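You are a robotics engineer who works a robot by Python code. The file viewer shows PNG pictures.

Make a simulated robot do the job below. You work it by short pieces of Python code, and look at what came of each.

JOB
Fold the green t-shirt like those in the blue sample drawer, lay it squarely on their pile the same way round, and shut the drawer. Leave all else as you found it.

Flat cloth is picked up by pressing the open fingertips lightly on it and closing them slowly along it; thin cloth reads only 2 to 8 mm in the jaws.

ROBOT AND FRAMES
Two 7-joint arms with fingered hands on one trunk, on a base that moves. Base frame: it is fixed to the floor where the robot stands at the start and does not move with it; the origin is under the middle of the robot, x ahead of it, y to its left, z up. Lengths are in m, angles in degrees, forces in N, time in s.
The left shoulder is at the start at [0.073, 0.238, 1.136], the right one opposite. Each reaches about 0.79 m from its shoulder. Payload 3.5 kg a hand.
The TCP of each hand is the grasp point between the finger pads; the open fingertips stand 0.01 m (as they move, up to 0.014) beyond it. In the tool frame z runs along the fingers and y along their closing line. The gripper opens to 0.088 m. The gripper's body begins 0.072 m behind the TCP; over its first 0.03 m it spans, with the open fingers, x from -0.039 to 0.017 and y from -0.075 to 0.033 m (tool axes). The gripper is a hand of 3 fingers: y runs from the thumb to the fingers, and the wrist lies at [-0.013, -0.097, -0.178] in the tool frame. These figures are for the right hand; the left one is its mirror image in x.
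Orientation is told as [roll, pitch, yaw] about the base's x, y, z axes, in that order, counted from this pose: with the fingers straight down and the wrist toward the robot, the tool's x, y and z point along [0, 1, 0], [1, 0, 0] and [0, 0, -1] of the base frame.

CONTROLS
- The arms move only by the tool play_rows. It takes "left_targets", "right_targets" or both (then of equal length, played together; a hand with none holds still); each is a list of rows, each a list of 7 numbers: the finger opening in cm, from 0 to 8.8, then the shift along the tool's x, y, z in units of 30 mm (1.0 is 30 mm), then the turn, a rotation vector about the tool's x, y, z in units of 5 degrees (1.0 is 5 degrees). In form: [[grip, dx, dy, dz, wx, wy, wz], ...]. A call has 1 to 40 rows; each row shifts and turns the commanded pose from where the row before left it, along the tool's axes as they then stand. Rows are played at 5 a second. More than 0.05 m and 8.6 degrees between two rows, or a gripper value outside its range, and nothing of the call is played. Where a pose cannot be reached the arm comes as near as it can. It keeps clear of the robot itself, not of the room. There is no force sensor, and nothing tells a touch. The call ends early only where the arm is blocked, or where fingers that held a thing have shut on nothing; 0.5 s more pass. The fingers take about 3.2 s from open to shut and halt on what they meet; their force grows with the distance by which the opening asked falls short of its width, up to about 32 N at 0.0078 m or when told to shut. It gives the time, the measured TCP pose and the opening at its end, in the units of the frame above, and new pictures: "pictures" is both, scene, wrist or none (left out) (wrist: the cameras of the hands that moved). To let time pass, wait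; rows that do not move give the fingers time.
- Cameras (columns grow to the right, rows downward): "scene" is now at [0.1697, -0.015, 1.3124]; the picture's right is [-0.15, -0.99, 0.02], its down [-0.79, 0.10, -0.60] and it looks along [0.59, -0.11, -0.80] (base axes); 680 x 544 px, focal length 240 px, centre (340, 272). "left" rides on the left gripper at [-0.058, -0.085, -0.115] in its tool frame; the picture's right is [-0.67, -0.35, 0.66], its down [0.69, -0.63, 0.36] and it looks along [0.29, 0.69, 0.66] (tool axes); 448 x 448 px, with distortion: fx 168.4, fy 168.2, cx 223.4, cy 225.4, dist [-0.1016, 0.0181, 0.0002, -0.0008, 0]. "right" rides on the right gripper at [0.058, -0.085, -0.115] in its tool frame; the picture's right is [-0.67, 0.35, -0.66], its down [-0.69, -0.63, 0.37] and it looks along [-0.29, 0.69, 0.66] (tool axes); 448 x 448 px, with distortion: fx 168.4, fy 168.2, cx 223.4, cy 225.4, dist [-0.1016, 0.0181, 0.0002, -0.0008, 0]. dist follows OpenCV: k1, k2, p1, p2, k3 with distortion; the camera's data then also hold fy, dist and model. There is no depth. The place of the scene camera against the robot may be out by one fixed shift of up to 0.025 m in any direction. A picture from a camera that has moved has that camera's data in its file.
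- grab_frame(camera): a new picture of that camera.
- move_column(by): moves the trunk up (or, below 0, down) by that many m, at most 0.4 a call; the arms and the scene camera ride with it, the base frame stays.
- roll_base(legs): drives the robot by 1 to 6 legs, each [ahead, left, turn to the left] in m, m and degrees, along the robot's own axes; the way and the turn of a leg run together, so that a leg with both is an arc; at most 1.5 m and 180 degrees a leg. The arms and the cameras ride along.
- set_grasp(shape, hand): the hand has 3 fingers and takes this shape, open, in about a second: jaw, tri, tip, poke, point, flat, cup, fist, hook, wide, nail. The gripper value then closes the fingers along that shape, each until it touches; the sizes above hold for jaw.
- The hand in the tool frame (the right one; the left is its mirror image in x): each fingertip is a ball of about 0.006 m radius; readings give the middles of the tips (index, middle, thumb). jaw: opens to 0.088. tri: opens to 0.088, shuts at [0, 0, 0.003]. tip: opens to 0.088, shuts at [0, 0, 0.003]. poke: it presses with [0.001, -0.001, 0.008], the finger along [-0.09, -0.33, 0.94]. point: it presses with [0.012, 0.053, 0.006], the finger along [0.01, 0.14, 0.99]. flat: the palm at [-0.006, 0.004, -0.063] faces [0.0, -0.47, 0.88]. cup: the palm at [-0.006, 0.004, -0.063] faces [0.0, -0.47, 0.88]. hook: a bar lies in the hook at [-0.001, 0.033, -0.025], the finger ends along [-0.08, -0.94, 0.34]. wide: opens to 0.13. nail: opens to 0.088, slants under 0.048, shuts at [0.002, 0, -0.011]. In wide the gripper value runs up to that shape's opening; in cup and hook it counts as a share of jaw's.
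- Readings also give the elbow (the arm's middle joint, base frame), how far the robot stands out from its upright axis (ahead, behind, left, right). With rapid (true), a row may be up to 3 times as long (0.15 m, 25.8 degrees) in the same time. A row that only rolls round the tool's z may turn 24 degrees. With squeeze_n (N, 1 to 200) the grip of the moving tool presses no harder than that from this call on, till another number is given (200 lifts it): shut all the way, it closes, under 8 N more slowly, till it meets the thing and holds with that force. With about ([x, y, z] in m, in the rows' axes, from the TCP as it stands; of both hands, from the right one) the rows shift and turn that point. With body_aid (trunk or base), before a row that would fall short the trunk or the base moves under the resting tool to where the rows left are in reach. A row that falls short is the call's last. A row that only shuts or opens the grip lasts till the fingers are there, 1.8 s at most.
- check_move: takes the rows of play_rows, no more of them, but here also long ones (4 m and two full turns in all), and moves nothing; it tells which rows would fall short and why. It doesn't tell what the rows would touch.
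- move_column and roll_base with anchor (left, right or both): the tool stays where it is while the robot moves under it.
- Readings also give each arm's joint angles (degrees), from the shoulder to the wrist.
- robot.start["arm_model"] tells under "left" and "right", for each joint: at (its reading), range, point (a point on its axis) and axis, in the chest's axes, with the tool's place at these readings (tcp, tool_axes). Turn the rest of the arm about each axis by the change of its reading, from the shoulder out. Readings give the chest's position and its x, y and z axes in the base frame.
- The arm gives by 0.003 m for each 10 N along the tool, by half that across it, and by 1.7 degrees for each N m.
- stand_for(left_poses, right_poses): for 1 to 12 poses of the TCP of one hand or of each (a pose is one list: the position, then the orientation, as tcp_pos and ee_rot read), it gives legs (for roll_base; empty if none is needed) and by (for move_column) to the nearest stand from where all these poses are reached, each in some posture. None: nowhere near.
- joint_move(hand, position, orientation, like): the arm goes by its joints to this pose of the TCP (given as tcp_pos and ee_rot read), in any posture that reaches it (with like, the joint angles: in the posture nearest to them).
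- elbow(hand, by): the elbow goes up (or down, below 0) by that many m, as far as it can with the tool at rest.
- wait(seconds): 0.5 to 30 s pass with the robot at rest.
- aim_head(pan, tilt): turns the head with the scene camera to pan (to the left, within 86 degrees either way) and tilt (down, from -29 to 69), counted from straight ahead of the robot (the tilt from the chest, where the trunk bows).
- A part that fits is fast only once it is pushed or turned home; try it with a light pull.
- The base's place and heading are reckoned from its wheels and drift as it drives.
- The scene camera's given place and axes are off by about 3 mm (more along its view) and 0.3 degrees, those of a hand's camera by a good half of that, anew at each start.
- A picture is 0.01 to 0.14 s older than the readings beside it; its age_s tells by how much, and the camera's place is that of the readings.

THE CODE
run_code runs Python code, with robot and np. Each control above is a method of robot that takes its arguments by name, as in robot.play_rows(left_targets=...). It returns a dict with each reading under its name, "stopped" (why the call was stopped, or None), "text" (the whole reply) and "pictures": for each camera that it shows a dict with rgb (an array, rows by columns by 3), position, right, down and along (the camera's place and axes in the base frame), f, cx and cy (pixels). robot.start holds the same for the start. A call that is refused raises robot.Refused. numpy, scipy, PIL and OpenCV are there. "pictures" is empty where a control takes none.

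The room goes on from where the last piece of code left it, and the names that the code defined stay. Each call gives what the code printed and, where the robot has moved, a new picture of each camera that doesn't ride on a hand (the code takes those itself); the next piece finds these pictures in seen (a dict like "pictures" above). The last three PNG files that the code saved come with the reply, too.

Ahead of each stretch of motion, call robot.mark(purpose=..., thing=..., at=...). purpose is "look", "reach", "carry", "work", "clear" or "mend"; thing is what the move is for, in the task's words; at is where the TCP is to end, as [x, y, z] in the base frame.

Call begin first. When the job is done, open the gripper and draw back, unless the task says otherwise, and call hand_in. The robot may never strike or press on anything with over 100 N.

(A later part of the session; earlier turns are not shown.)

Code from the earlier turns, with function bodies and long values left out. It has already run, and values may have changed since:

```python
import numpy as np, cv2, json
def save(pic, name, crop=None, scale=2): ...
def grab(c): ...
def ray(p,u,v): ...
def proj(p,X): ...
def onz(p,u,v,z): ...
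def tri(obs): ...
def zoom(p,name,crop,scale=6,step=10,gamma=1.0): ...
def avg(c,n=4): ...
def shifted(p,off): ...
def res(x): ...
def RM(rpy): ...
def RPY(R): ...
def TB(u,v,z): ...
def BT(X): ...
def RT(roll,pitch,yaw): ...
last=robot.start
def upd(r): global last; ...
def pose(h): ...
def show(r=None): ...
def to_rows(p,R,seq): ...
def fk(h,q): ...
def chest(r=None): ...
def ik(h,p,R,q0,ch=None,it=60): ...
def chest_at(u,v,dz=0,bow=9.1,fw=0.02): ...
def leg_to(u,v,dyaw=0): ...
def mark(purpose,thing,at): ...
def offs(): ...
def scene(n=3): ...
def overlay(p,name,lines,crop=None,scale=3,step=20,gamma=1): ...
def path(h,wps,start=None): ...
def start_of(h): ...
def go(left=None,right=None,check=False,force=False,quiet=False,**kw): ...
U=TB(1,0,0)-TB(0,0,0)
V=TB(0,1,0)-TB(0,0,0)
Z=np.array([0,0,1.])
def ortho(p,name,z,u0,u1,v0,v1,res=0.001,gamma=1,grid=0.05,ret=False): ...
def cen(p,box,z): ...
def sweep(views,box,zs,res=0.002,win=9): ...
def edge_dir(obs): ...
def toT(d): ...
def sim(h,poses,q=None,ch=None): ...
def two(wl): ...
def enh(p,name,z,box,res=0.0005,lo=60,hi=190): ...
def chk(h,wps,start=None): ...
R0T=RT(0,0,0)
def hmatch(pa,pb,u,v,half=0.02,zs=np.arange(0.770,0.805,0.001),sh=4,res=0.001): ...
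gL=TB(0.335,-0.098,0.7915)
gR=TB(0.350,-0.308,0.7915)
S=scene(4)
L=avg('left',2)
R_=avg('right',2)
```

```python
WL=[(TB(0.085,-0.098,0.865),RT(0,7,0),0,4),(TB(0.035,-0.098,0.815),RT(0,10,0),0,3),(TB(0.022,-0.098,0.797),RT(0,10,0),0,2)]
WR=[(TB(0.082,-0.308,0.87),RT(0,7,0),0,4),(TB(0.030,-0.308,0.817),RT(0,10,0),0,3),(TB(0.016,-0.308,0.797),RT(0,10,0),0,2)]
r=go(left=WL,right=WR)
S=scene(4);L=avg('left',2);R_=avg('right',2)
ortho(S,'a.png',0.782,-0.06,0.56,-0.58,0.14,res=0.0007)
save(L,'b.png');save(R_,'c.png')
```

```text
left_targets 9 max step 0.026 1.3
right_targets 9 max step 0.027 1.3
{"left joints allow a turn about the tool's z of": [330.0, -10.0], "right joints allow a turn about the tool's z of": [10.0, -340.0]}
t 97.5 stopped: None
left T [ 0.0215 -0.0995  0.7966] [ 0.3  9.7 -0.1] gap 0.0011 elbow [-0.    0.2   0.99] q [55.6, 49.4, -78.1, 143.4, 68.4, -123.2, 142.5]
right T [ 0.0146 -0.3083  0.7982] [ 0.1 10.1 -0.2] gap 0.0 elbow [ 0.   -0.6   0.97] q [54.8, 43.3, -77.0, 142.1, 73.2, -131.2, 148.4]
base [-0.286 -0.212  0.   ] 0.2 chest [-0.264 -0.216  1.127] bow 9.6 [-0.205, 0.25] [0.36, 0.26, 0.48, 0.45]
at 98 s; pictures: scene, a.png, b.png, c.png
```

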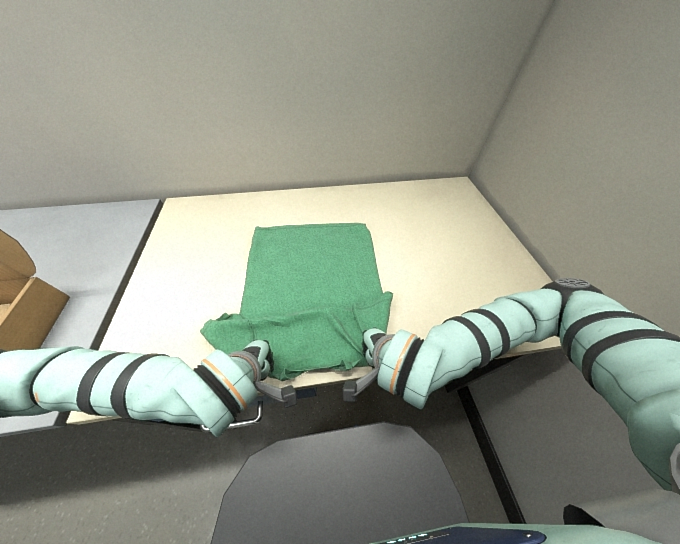

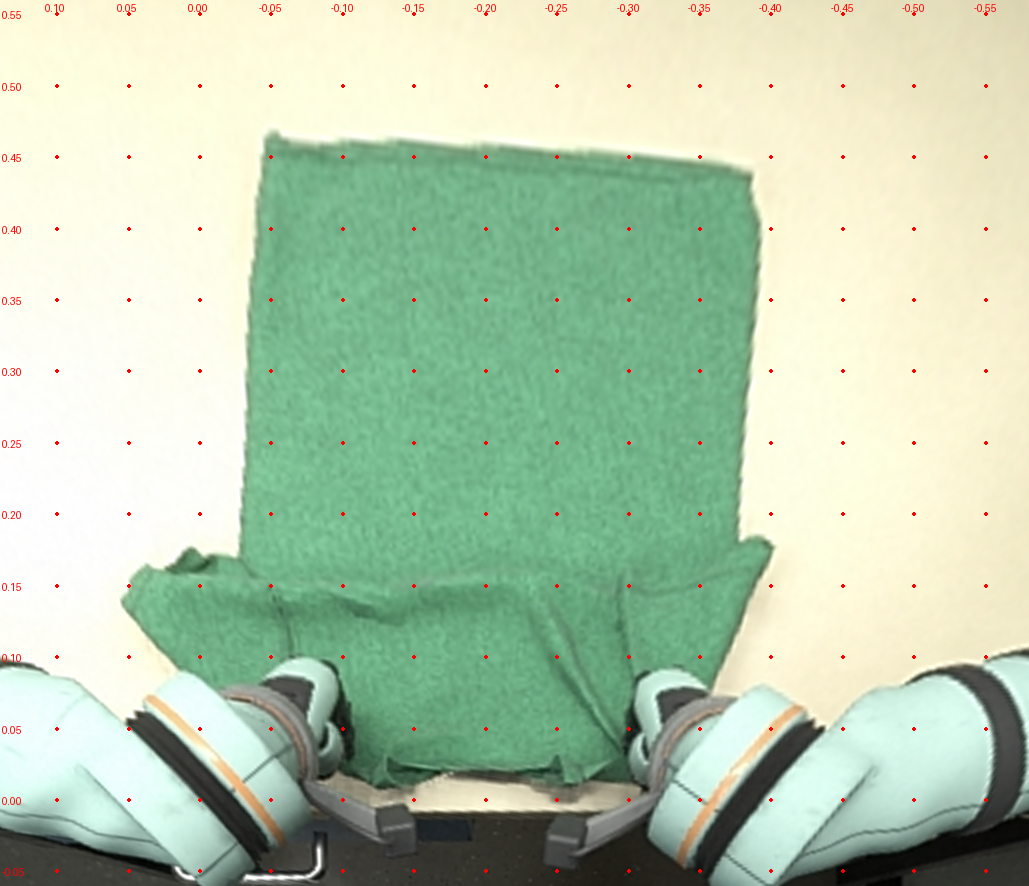

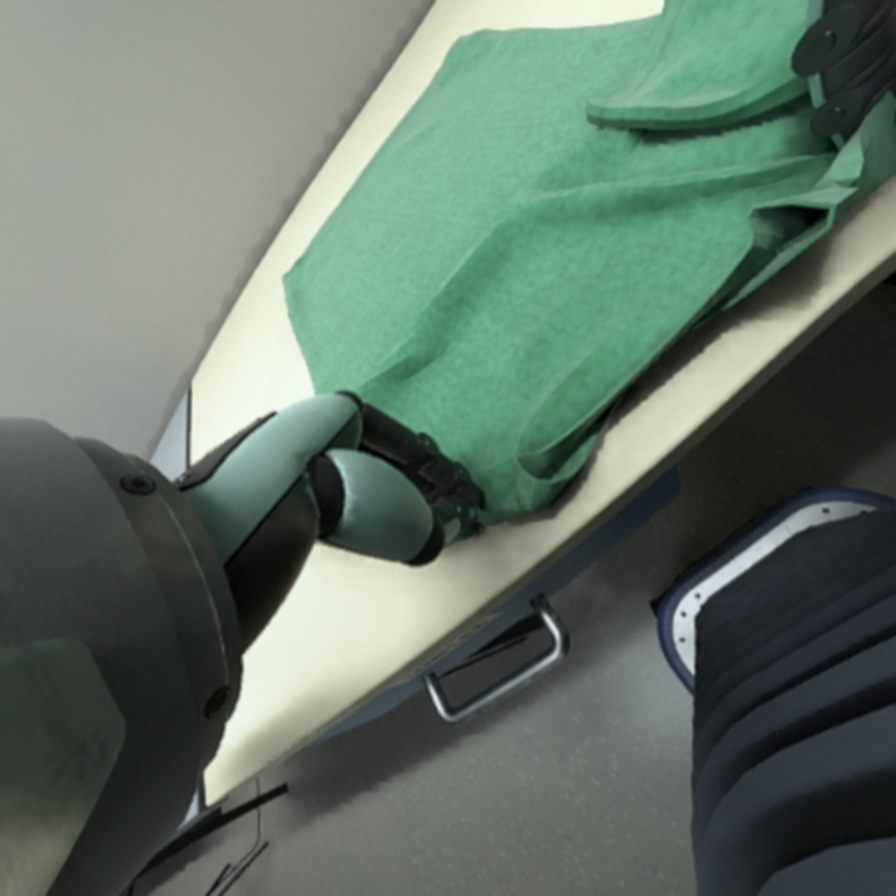

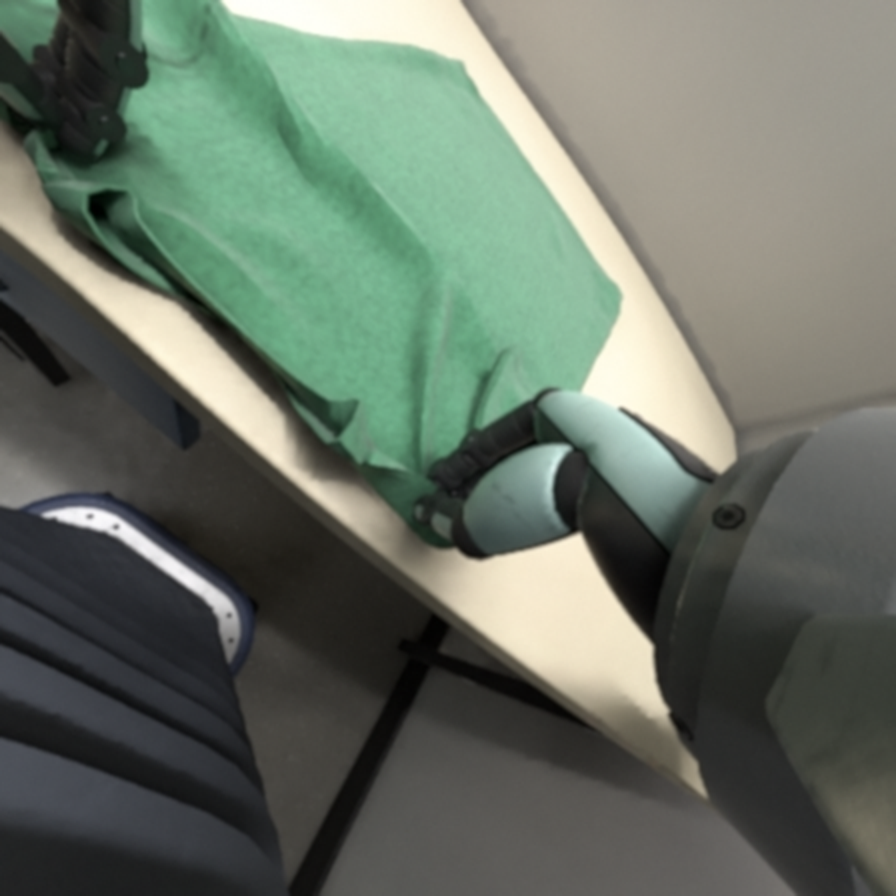

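```python
pL,RL=start_of('left');pR,RR=start_of('right')
mark('clear','green t-shirt shoulders',TB(0.2,-0.42,0.92))
WL=[(pL-0.003*Z,RL,2.6,1),(pL-0.003*Z,RL,2.6,1),(pL-0.003*Z,RL,2.8,1),(pL+0.04*Z+0.003*U,RT(0,20,0),3.0,3),(TB(0.10,-0.05,0.89),RT(-5,12,0),3.5,3),(TB(0.24,0.02,0.92),RT(-10,-5,-10),4,4)]
WR=[(pR-0.003*Z,RR,2.6,1),(pR-0.003*Z,RR,2.6,1),(pR-0.003*Z,RR,2.8,1),(pR+0.04*Z+0.005*U,RT(0,22,0),3.0,3),(TB(0.10,-0.37,0.89),RT(5,12,0),3.5,3),(TB(0.24,-0.45,0.92),RT(10,-5,10),4,4)]
r=go(left=WL,right=WR)
if r:
    S=scene(10);L=avg('left',4);R_=avg('right',4)
    ortho(S,'a.png',0.784,-0.06,0.52,-0.52,0.12,res=0.0006)
    save(L,'b.png');save(R_,'c.png')
```

```text
left_targets 13 max step 0.043 5.0
right_targets 13 max step 0.044 5.0
{"left joints allow a turn about the tool's z of": [130.0, -70.0], "right joints allow a turn about the tool's z of": [70.0, -130.0]}
t 102.0 stopped: None
left T [0.2395 0.017  0.9197] [ -9.9  -5.  -10. ] gap 0.0389 elbow [-0.07  0.28  1.07] q [49.0, 73.6, -39.0, 117.8, 75.1, -66.3, 68.7]
right T [ 0.2395 -0.4491  0.9198] [ 9.8 -4.9 10.1] gap 0.0389 elbow [-0.07 -0.71  1.04] q [42.2, 67.8, -28.5, 117.6, 76.3, -74.3, 66.3]
base [-0.286 -0.212  0.   ] 0.2 chest [-0.264 -0.216  1.127] bow 9.7 [-0.205, 0.25] [0.58, 0.26, 0.57, 0.57]
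at 102 s; pictures: scene, a.png, b.png, c.png
```

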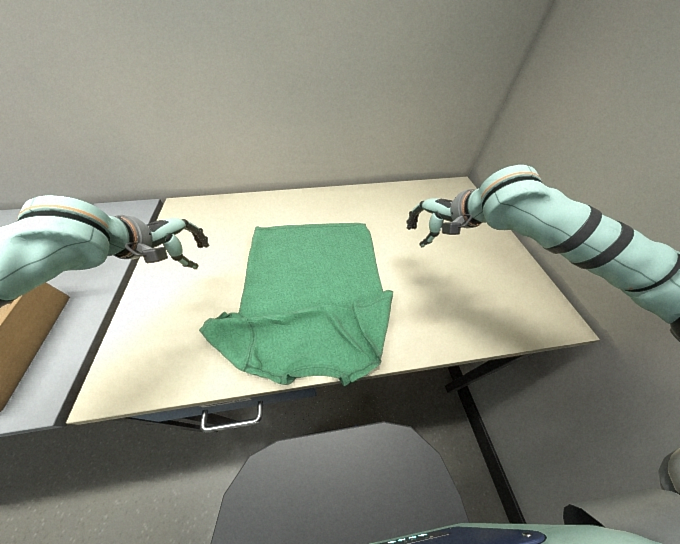

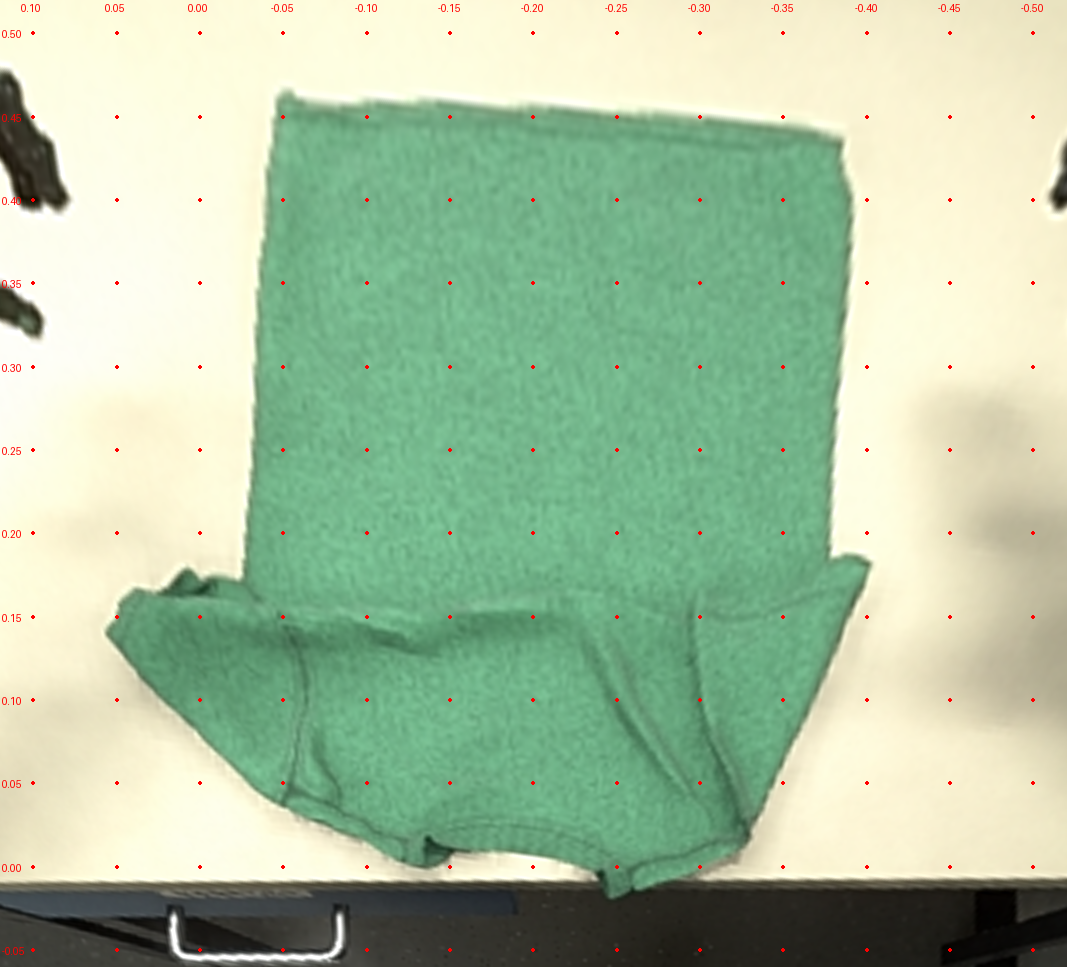

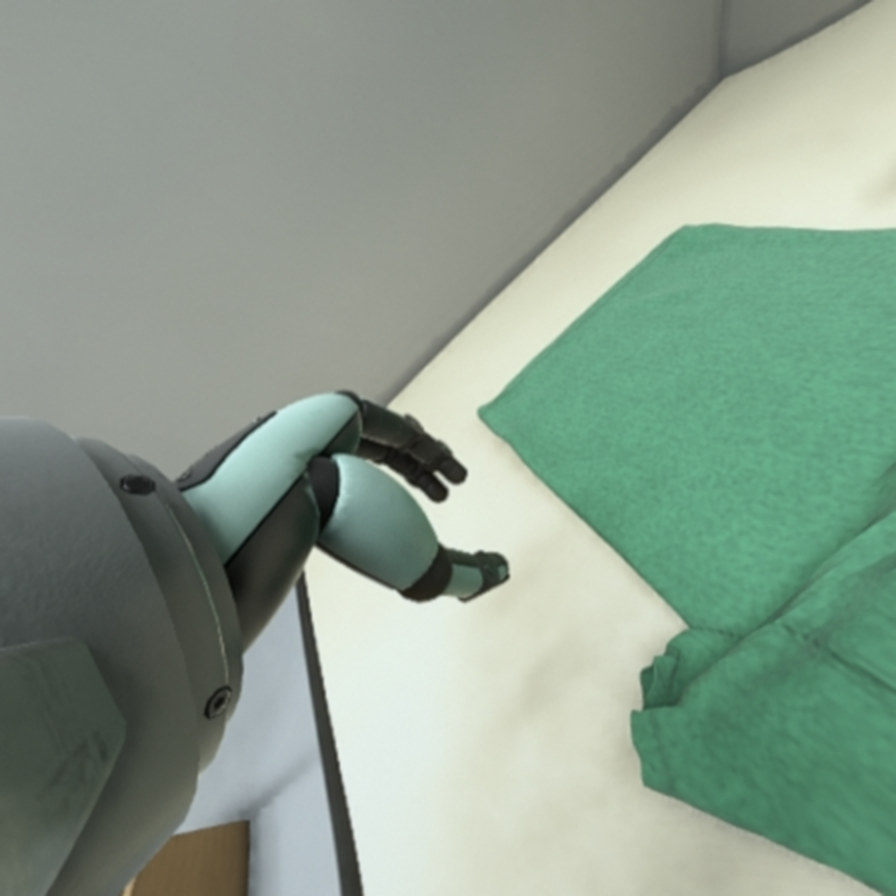

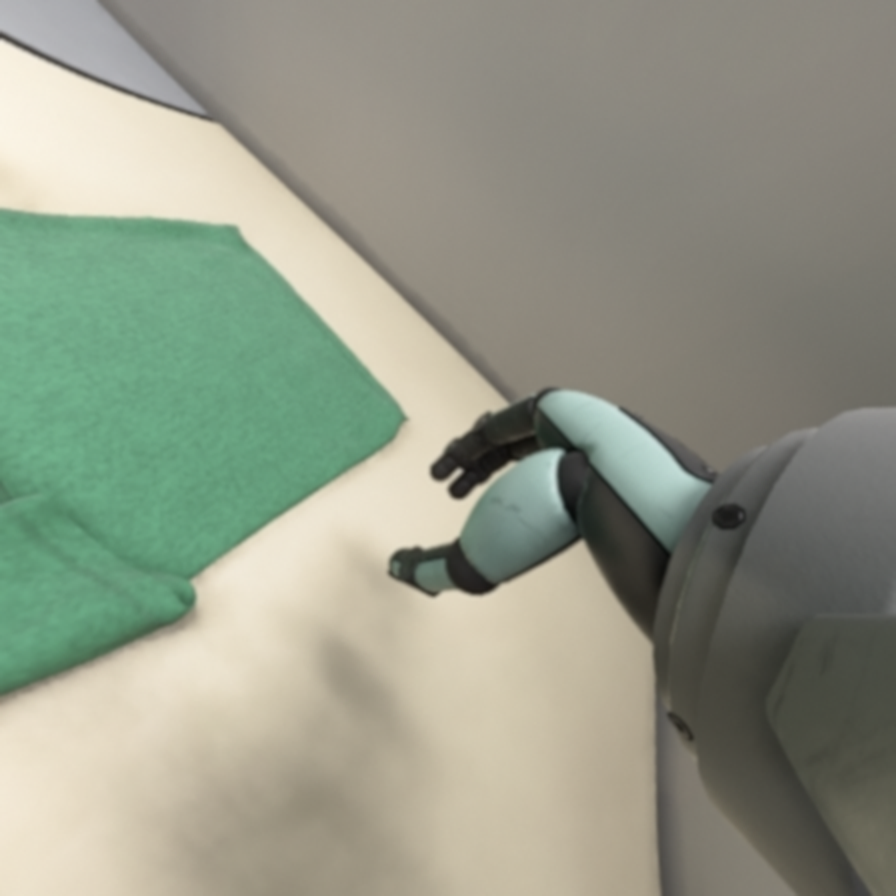

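```python
def RH(h,ro,pi,ya):
    return RT(ro,pi,ya) if h=='left' else RT(-ro,pi,-ya)
for yaw,ro,pe in ((-90,15,-6),(-75,15,-6),(-70,10,-6),(-60,10,-6),(-60,15,-6),(-50,10,-6)):
    for h,u0,v0,v1 in (('left',0.425,-0.055,-0.18),('right',0.405,-0.38,-0.25)):
        W=[(TB(u0-0.05,v0,0.86),RH(h,ro/2,pe/2,yaw/2),4),(TB(u0,v0,0.786),RH(h,ro,pe,yaw),4),(TB(u0,(v0+v1)/2,0.84),RH(h,ro,pe,yaw),0),(TB(u0,v1,0.795),RH(h,ro,pe,yaw),0)]
        print(h,yaw,ro,pe,chk(h,W)[:150])
enh(S,'a.png',0.786,(-0.03,0.22,-0.43,0.08),res=0.0004)
```

```text
left -90 15 -6 left hand would fall short: row 2, 3, 4 (row 2: the arm is stretched; short by 0.023 m and 12.0 degrees; the last pose is in reach with the trunk move
right -90 15 -6 right hand would fall short: row 2, 3, 4 (row 2: the arm is stretched; short by 0.01 m and 5.0 degrees; the last pose is in reach with the trunk moved
left -75 15 -6 left hand would fall short: row 2, 4 (row 2: the arm is stretched; short by 0.005 m and 2.0 degrees; the last pose is in reach with the trunk moved by
right -75 15 -6 every row is in reach
left -70 10 -6 left hand would fall short: row 2, 3, 4 (row 2: the arm is stretched; short by 0.009 m and 4.0 degrees; the last pose is in reach with the trunk moved
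right -70 10 -6 every row is in reach
left -60 10 -6 left hand would fall short: row 4 (row 4: the arm is stretched; short by 0.006 m and 0.0 degrees; the last pose is in reach with the trunk moved by -0
right -60 10 -6 every row is in reach
left -60 15 -6 every row is in reach
right -60 15 -6 every row is in reach
left -50 10 -6 every row is in reach
right -50 10 -6 every row is in reach
at 102 s; pictures: scene, a.png
```

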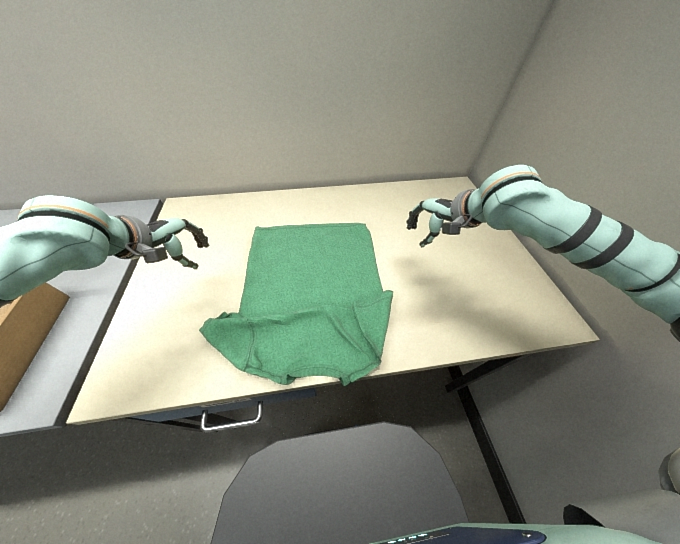

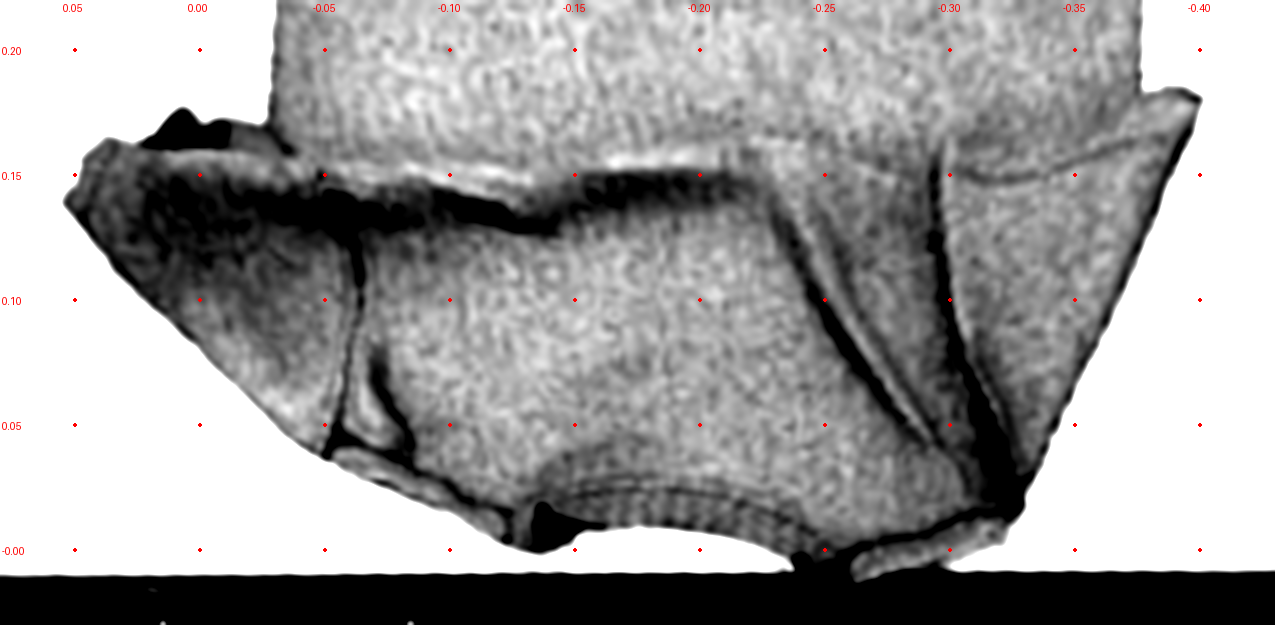

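```python
def yh(R):
    y=R[:,1].copy();y[2]=0;return y/np.linalg.norm(y)
RhL=RH('left',15,-6,-60);RhR=RH('right',10,-6,-70)
EL=TB(0.420,-0.0445,0.7865);ER=TB(0.400,-0.392,0.7865)
cL=EL+0.010*yh(RhL);cR=ER+0.010*yh(RhR)
fL=cL+0.011*yh(RhL);fR=cR+0.011*yh(RhR)
mark('reach','green t-shirt side seams',cL)
r=go(left=[(cL+0.05*Z-0.02*U+0.01*V,RhL,3.4,8),(cL,RhL,3.4,4)],right=[(cR+0.05*Z-0.02*U-0.01*V,RhR,3.4,8),(cR,RhR,3.4,4)])
print(BT(cL),BT(cR),last['left_fingertips'],last['right_fingertips'])
L=avg('left',3);R_=avg('right',3)
zoom(L,'b.png',(130,130,380,380),4,step=20);zoom(R_,'c.png',(70,130,320,380),4,step=20)
```

```text
left_targets 12 max step 0.033 6.7
right_targets 12 max step 0.029 7.6
{"left joints allow a turn about the tool's z of": [10.0, -20.0], "right joints allow a turn about the tool's z of": [140.0, 0.0]}
t 105.0 stopped: None
left T [ 0.4229 -0.0565  0.791 ] [ 15.4  -5.7 -60.2] gap 0.0346 elbow [0.06 0.09 1.01] q [68.0, 28.5, -43.3, 39.9, 96.8, -50.8, -46.1]
right T [ 0.4021 -0.3821  0.7923] [-10.2  -5.6  70. ] gap 0.0353 elbow [ 0.06 -0.51  1.01] q [68.2, 26.6, -31.9, 33.1, 104.4, -67.8, -57.4]
base [-0.287 -0.212  0.   ] 0.2 chest [-0.267 -0.216  1.127] bow 9.4 [-0.205, 0.25] [0.74, 0.26, 0.38, 0.37]
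[ 0.425  -0.0532  0.7865] [ 0.4034 -0.3826  0.7865] [[-0.0045, 0.0236, 0.0028], [0.0087, 0.0233, 0.0038], [0.0023, -0.0237, 0.0021]] [[0.0052, 0.0247, 0.0028], [-0.0085, 0.0227, 0.0031], [-0.0005, -0.0241, 0.0019]]
at 105 s; pictures: scene, b.png, c.png
```

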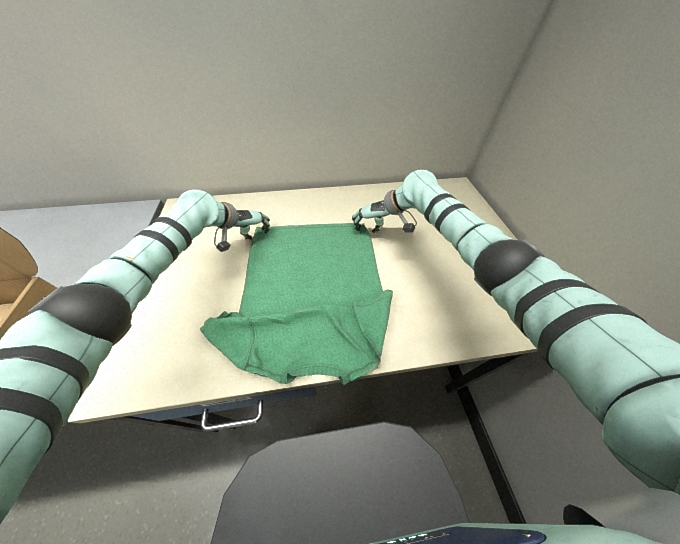

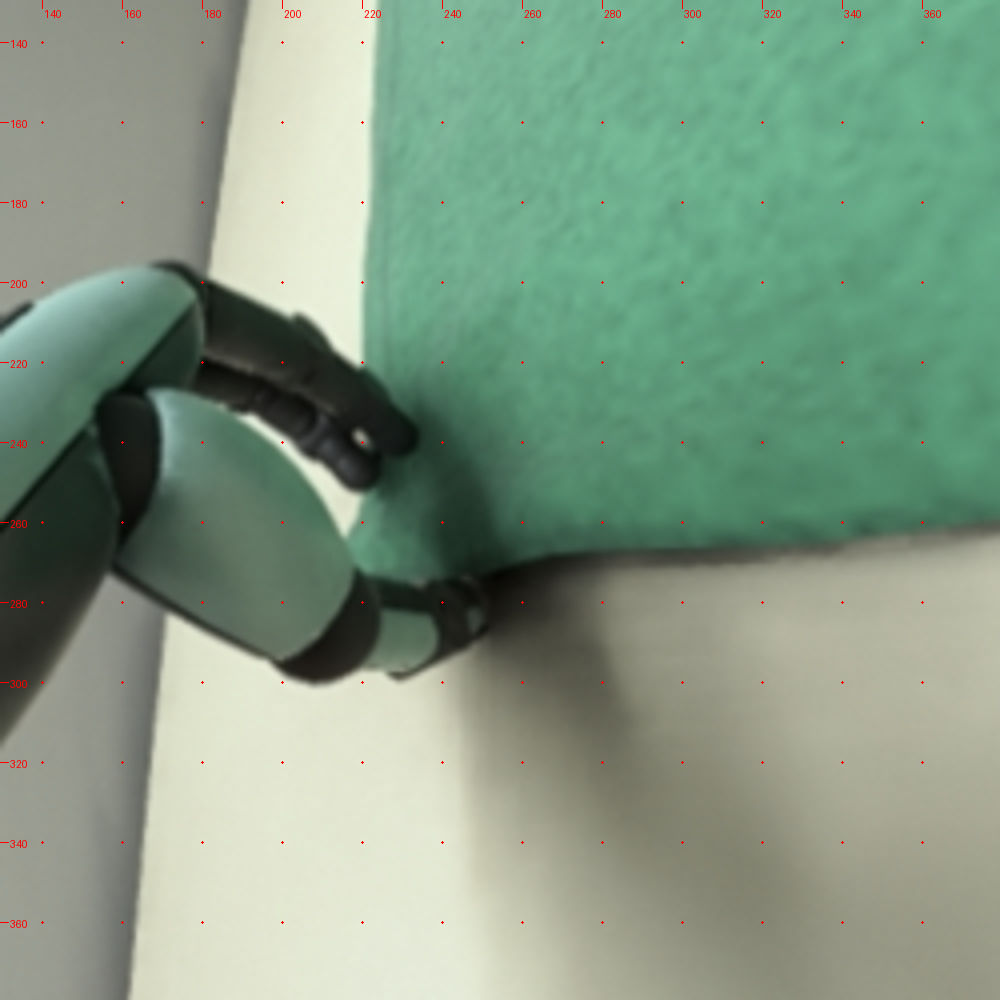

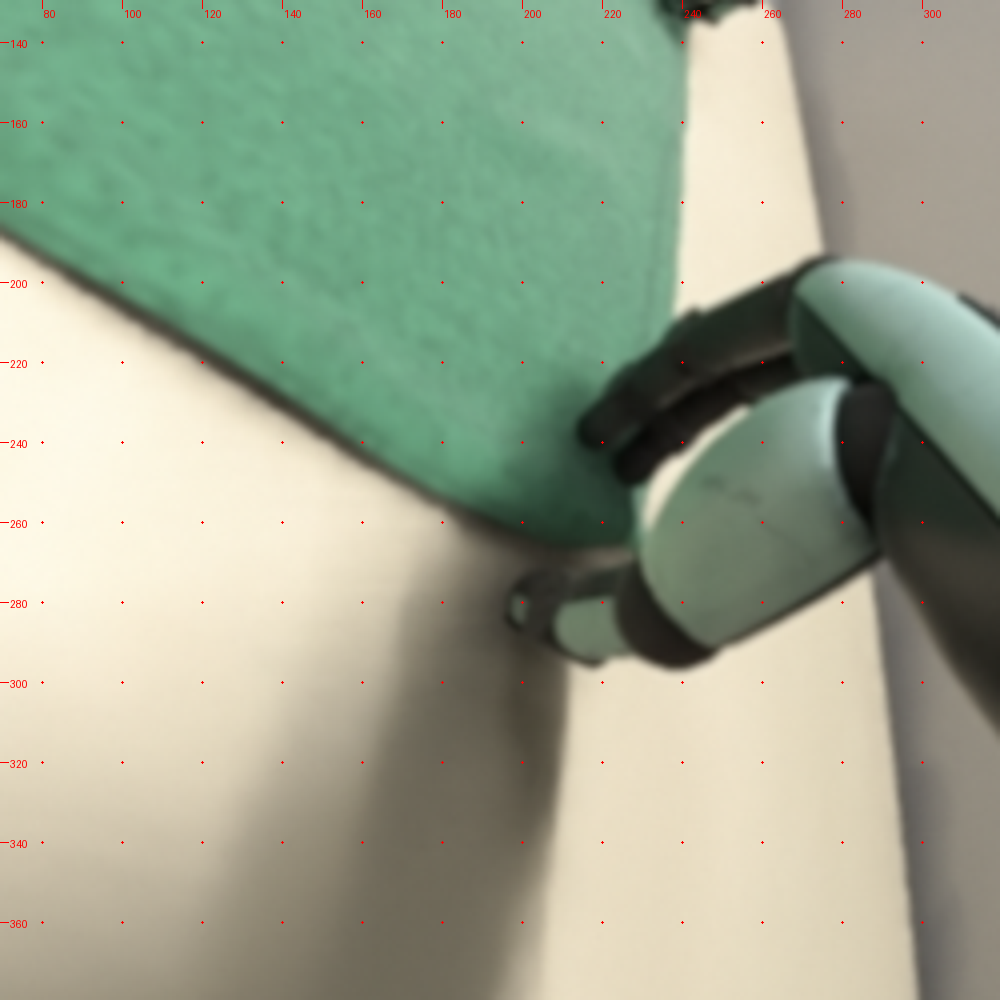

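```python
fL[2]=0.7885;fR[2]=0.7895
mL=cL.copy();mL[2]=0.7885;mR=cR.copy();mR[2]=0.7895
r=go(left=[(mL,RhL,3.0,1),(fL,RhL,0,6),(fL,RhL,0,2)],right=[(mR,RhR,3.0,1),(fR,RhR,0,6),(fR,RhR,0,2)])
print(last['left_fingertips'],last['right_fingertips'])
mark('work','green t-shirt left side',TB(0.43,-0.172,0.797))
r=go(left=[(fL+0.025*Z-0.012*V,RhL,0,3)],right=[(fR+0.025*Z+0.012*V,RhR,0,3)])
L=avg('left',2);R_=avg('right',2)
zoom(L,'b.png',(130,130,380,380),4,step=20);zoom(R_,'c.png',(70,130,320,380),4,step=20)
```

```text
left_targets 9 max step 0.003 0.0
right_targets 9 max step 0.003 0.0
{"left joints allow a turn about the tool's z of": [0.0, -10.0], "right joints allow a turn about the tool's z of": [140.0, 0.0]}
t 107.9 stopped: None
left T [ 0.4305 -0.0659  0.7902] [ 15.2  -6.  -60.2] gap 0.0014 elbow [0.07 0.07 1.01] q [69.6, 26.3, -42.6, 36.2, 97.3, -50.5, -48.2]
right T [ 0.4074 -0.3716  0.7911] [-10.   -6.   70.1] gap 0.0007 elbow [ 0.07 -0.5   1.01] q [69.4, 25.0, -31.5, 30.7, 104.3, -67.2, -58.4]
base [-0.286 -0.212  0.   ] 0.2 chest [-0.264 -0.216  1.127] bow 9.6 [-0.205, 0.25] [0.75, 0.26, 0.36, 0.36]
[[-0.0047, 0.0069, 0.0034], [0.011, 0.0004, 0.0002], [-0.0014, -0.0012, -0.001]] [[0.0049, 0.0038, 0.0023], [-0.0104, 0.005, 0.0021], [-0.001, 0.0005, -0.0015]]
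left_targets 3 max step 0.009 0.0
right_targets 3 max step 0.009 0.0
{"left joints allow a turn about the tool's z of": [10.0, -120.0], "right joints allow a turn about the tool's z of": [140.0, -10.0]}
t 110.4 stopped: None
left T [ 0.4298 -0.0761  0.8139] [ 15.2  -5.8 -60.2] gap 0.0 elbow [0.06 0.09 1.02] q [70.0, 29.1, -44.5, 43.7, 94.4, -52.2, -39.2]
right T [ 0.407  -0.3608  0.8141] [-9.9 -5.9 70.1] gap 0.0 elbow [ 0.07 -0.51  1.01] q [68.6, 27.5, -32.9, 39.5, 102.6, -68.5, -49.9]
base [-0.286 -0.212  0.   ] 0.2 chest [-0.262 -0.216  1.126] bow 9.8 [-0.205, 0.25] [0.74, 0.26, 0.38, 0.37]
at 110 s; pictures: scene, b.png, c.png
```

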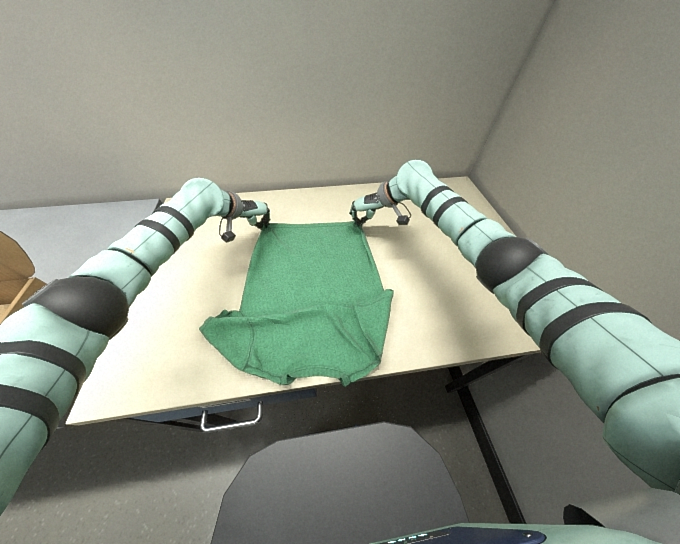

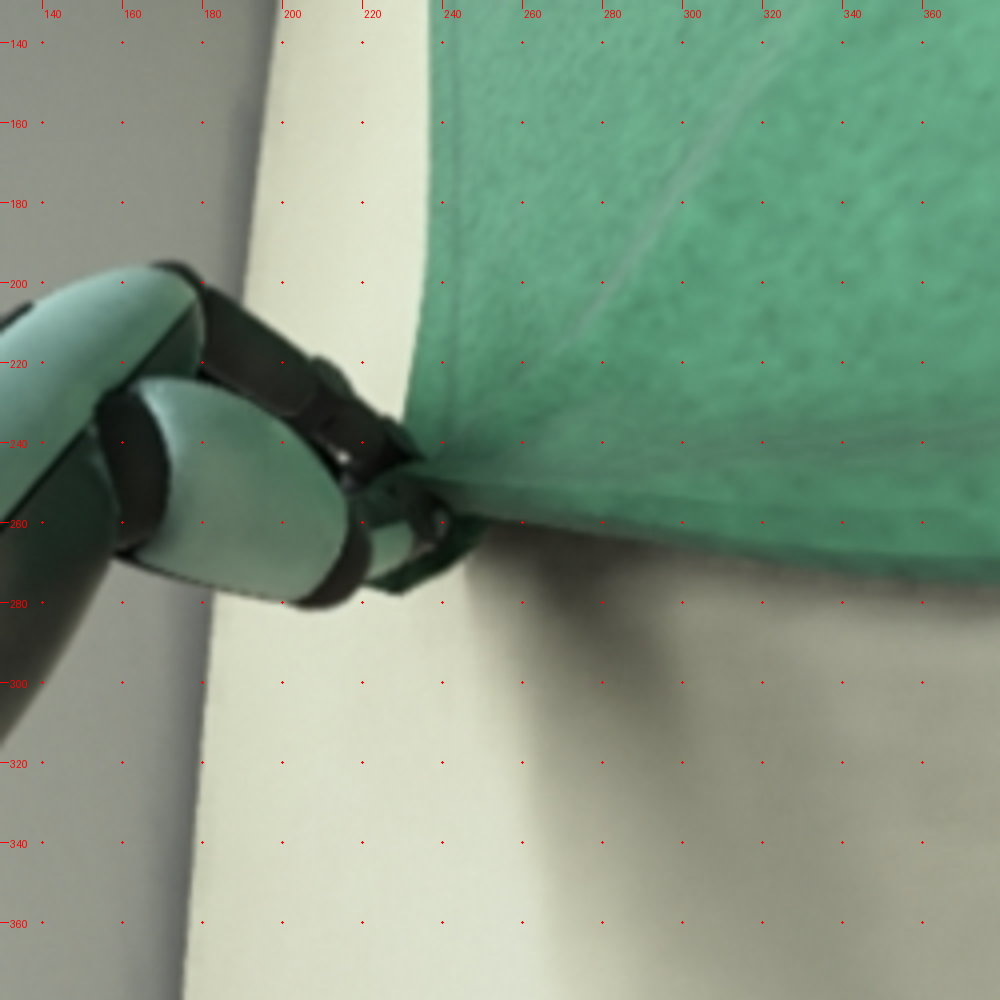

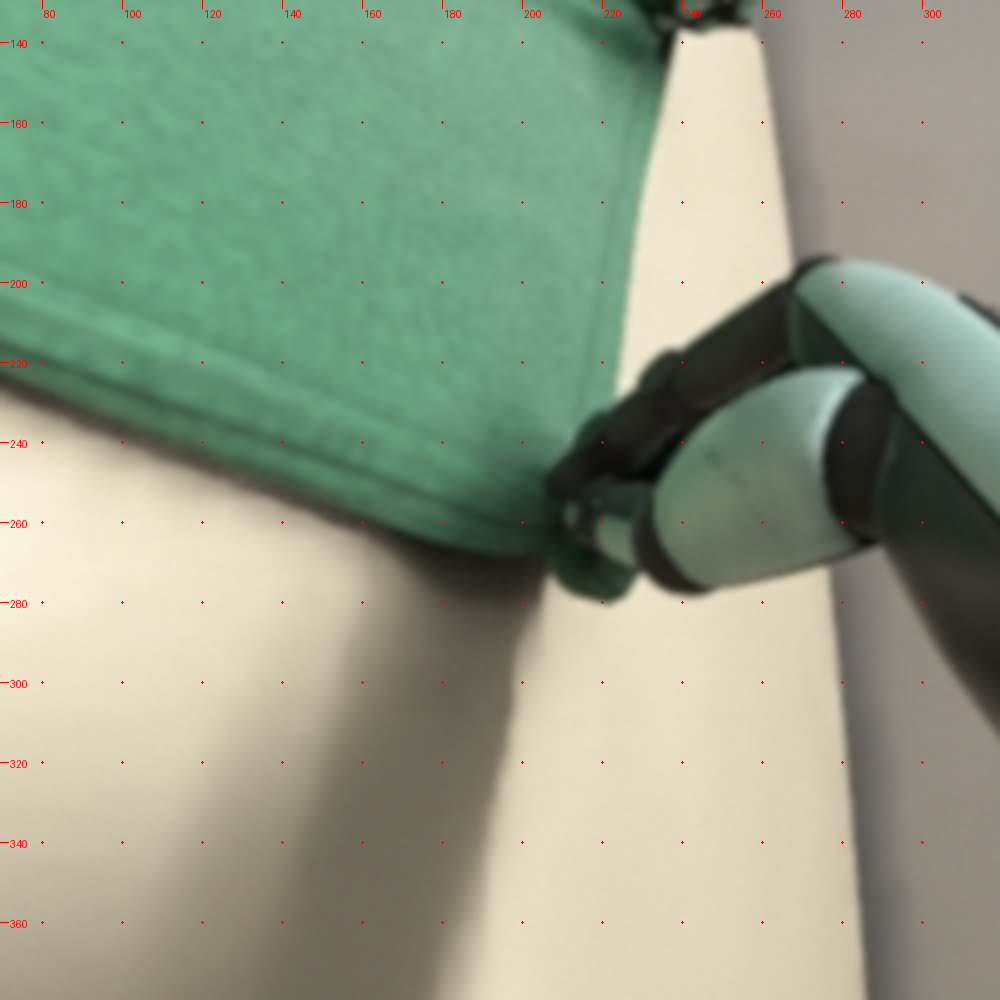

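```python
RhL2=RH('left',17,-12,-58);RhR2=RH('right',12,-12,-66)
mark('work','green t-shirt sides',TB(0.424,-0.169,0.80))
WL=[(TB(0.428,-0.112,0.832),RhL,0,3),(TB(0.425,-0.150,0.822),RhL2,0,3),(TB(0.424,-0.169,0.801),RhL2,0,3)]
WR=[(TB(0.410,-0.322,0.832),RhR,0,3),(TB(0.412,-0.284,0.822),RhR2,0,3),(TB(0.413,-0.265,0.801),RhR2,0,3)]
r=go(left=WL,right=WR)
if r:
    S=scene(6);L=avg('left',2);R_=avg('right',2)
    ortho(S,'a.png',0.784,-0.06,0.52,-0.52,0.12,res=0.0006)
    save(L,'b.png');save(R_,'c.png')
```

```text
left_targets 9 max step 0.016 2.2
right_targets 9 max step 0.016 2.5
{"left joints allow a turn about the tool's z of": [20.0, 0.0], "right joints allow a turn about the tool's z of": [120.0, -10.0]}
t 112.6 stopped: None
left T [ 0.4229 -0.1711  0.8009] [ 17.2 -12.1 -58.2] gap 0.0 elbow [0.06 0.05 1.  ] q [69.1, 21.6, -48.7, 47.3, 78.9, -38.6, -27.1]
right T [ 0.4124 -0.2649  0.8008] [-12.1 -11.7  66.1] gap 0.0 elbow [ 0.06 -0.47  1.  ] q [68.4, 18.5, -35.0, 40.0, 92.3, -52.8, -46.3]
base [-0.286 -0.212  0.   ] 0.2 chest [-0.262 -0.216  1.126] bow 9.8 [-0.205, 0.25] [0.74, 0.26, 0.34, 0.33]
at 113 s; pictures: scene, a.png, b.png, c.png
```

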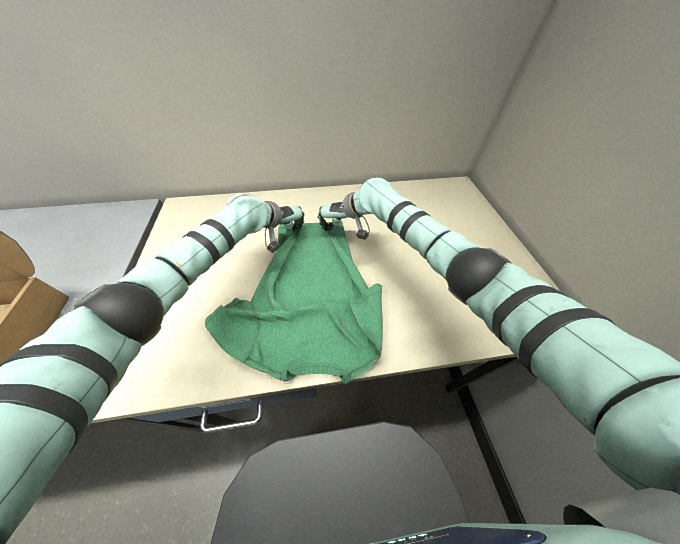

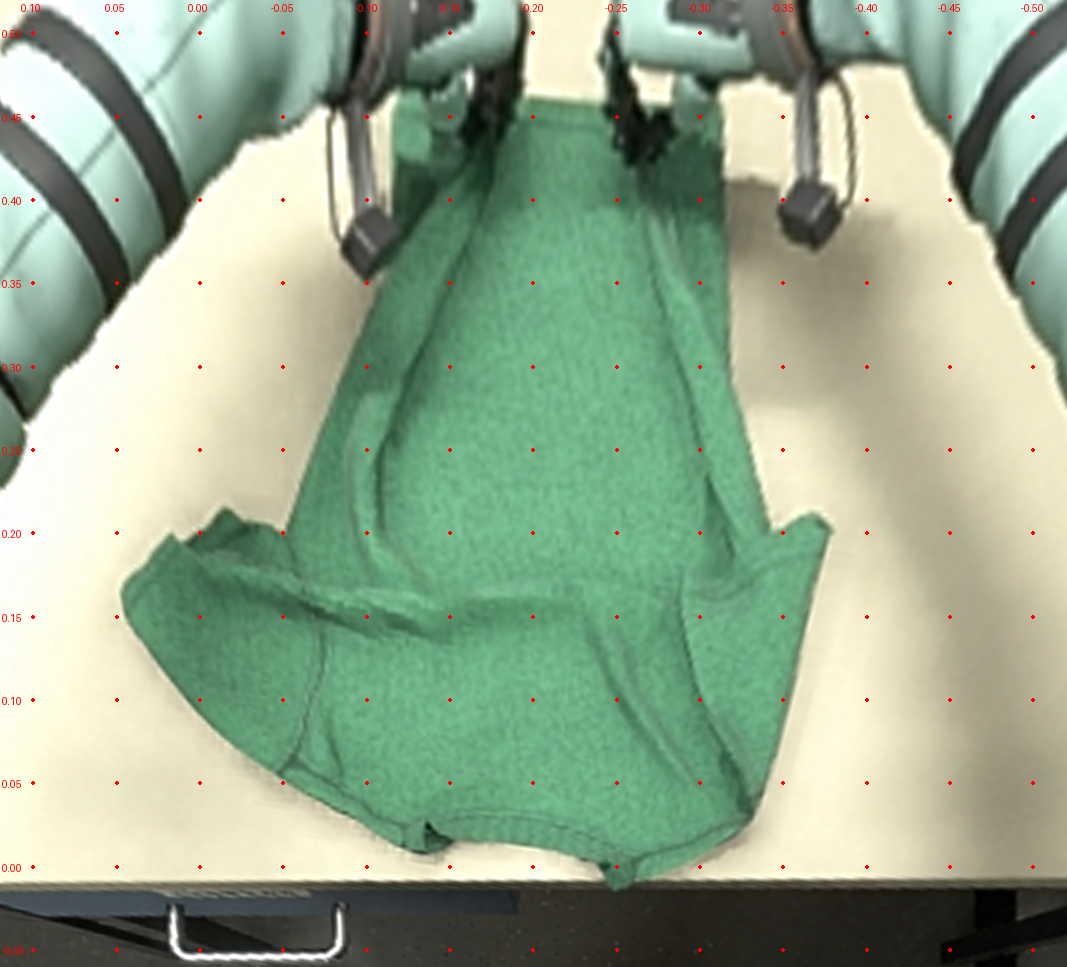

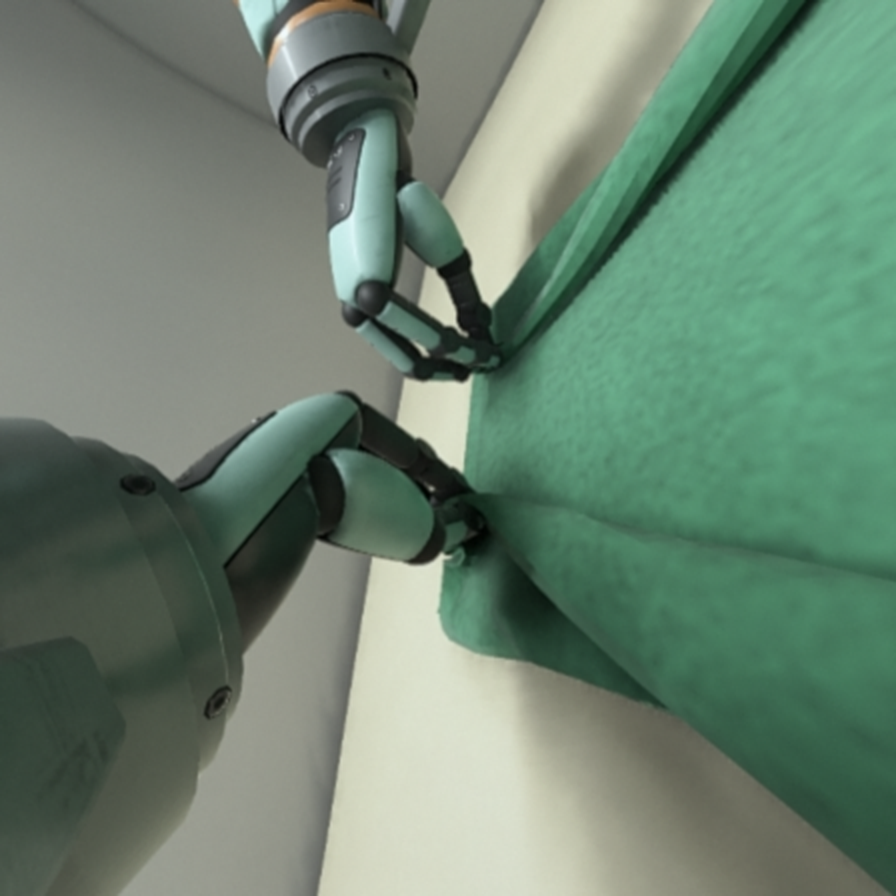

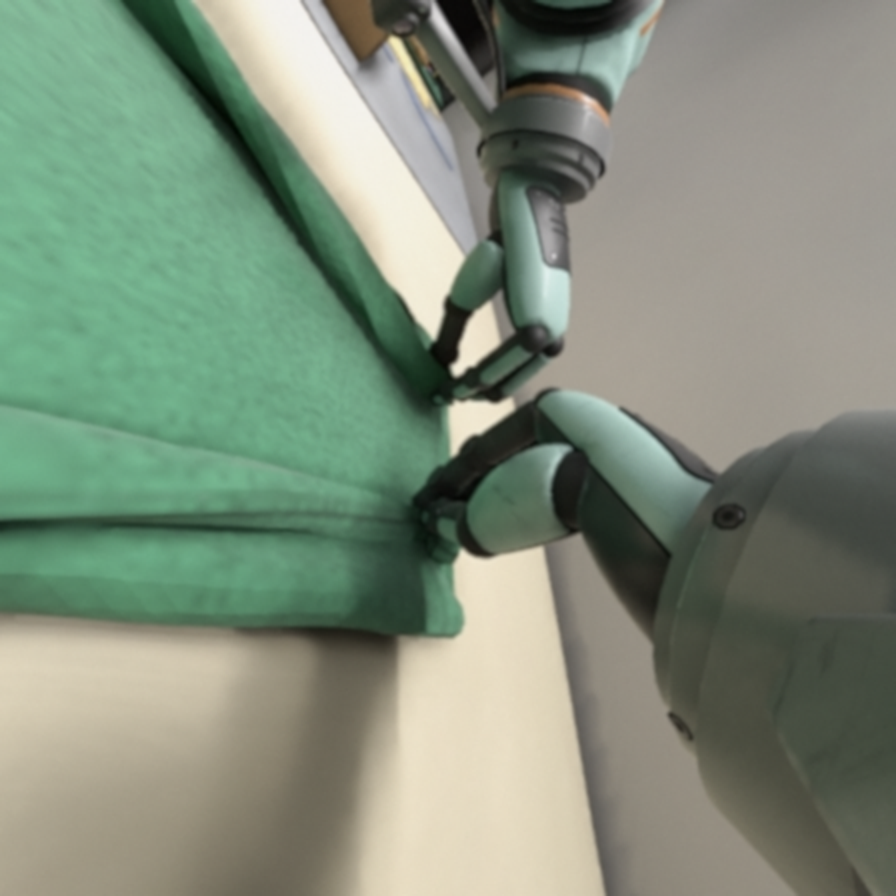

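```python
pL,RL=start_of('left');pR,RR=start_of('right')
mark('clear','green t-shirt sides',TB(0.24,0.05,0.90))
a=pL+0.006*yh(RL);b=pR+0.006*yh(RR)
r=go(left=[(pL,RL,1.8,1),(a,RL,1.8,2),(a-0.020*V+0.003*Z,RL,1.8,3),(a-0.022*V+0.035*Z-0.01*U,RL,2,2),(TB(0.37,-0.10,0.89),RH('left',10,-10,-55),2.5,4),(TB(0.27,0.04,0.90),RH('left',0,-6,-50),3.4,6),(TB(0.25,0.06,0.90),RH('left',0,-6,-50),3.4,8)],
     right=[(pR,RR,0,9),(pR,RR,1.8,1),(b,RR,1.8,2),(b+0.020*V+0.003*Z,RR,1.8,3),(b+0.022*V+0.035*Z-0.01*U,RR,2,2),(TB(0.36,-0.33,0.89),RH('right',8,-10,-58),2.5,4),(TB(0.26,-0.43,0.90),RH('right',0,-6,-50),3.4,5)])
if r:
    S=scene(10);L=avg('left',4);R_=avg('right',4)
    ortho(S,'a.png',0.786,-0.06,0.52,-0.52,0.12,res=0.0006)
    save(L,'b.png');save(R_,'c.png')
```

```text
left_targets 26 max step 0.037 1.9
right_targets 26 max step 0.035 2.2
{"left joints allow a turn about the tool's z of": [100.0, -110.0], "right joints allow a turn about the tool's z of": [110.0, -110.0]}
t 119.7 stopped: None
left T [0.2481 0.0583 0.9005] [  0.4  -5.9 -50.3] gap 0.0335 elbow [-0.07  0.29  1.07] q [47.1, 74.6, -37.6, 101.2, 110.3, -57.6, -7.1]
right T [ 0.2597 -0.4301  0.9009] [ 0.1 -5.8 50. ] gap 0.0346 elbow [-0.04 -0.69  1.03] q [48.3, 63.0, -32.9, 102.2, 99.5, -66.8, 6.4]
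base [-0.286 -0.212  0.   ] 0.2 chest [-0.263 -0.216  1.127] bow 9.7 [-0.205, 0.25] [0.59, 0.26, 0.57, 0.55]
at 120 s; pictures: scene, a.png, b.png, c.png
```

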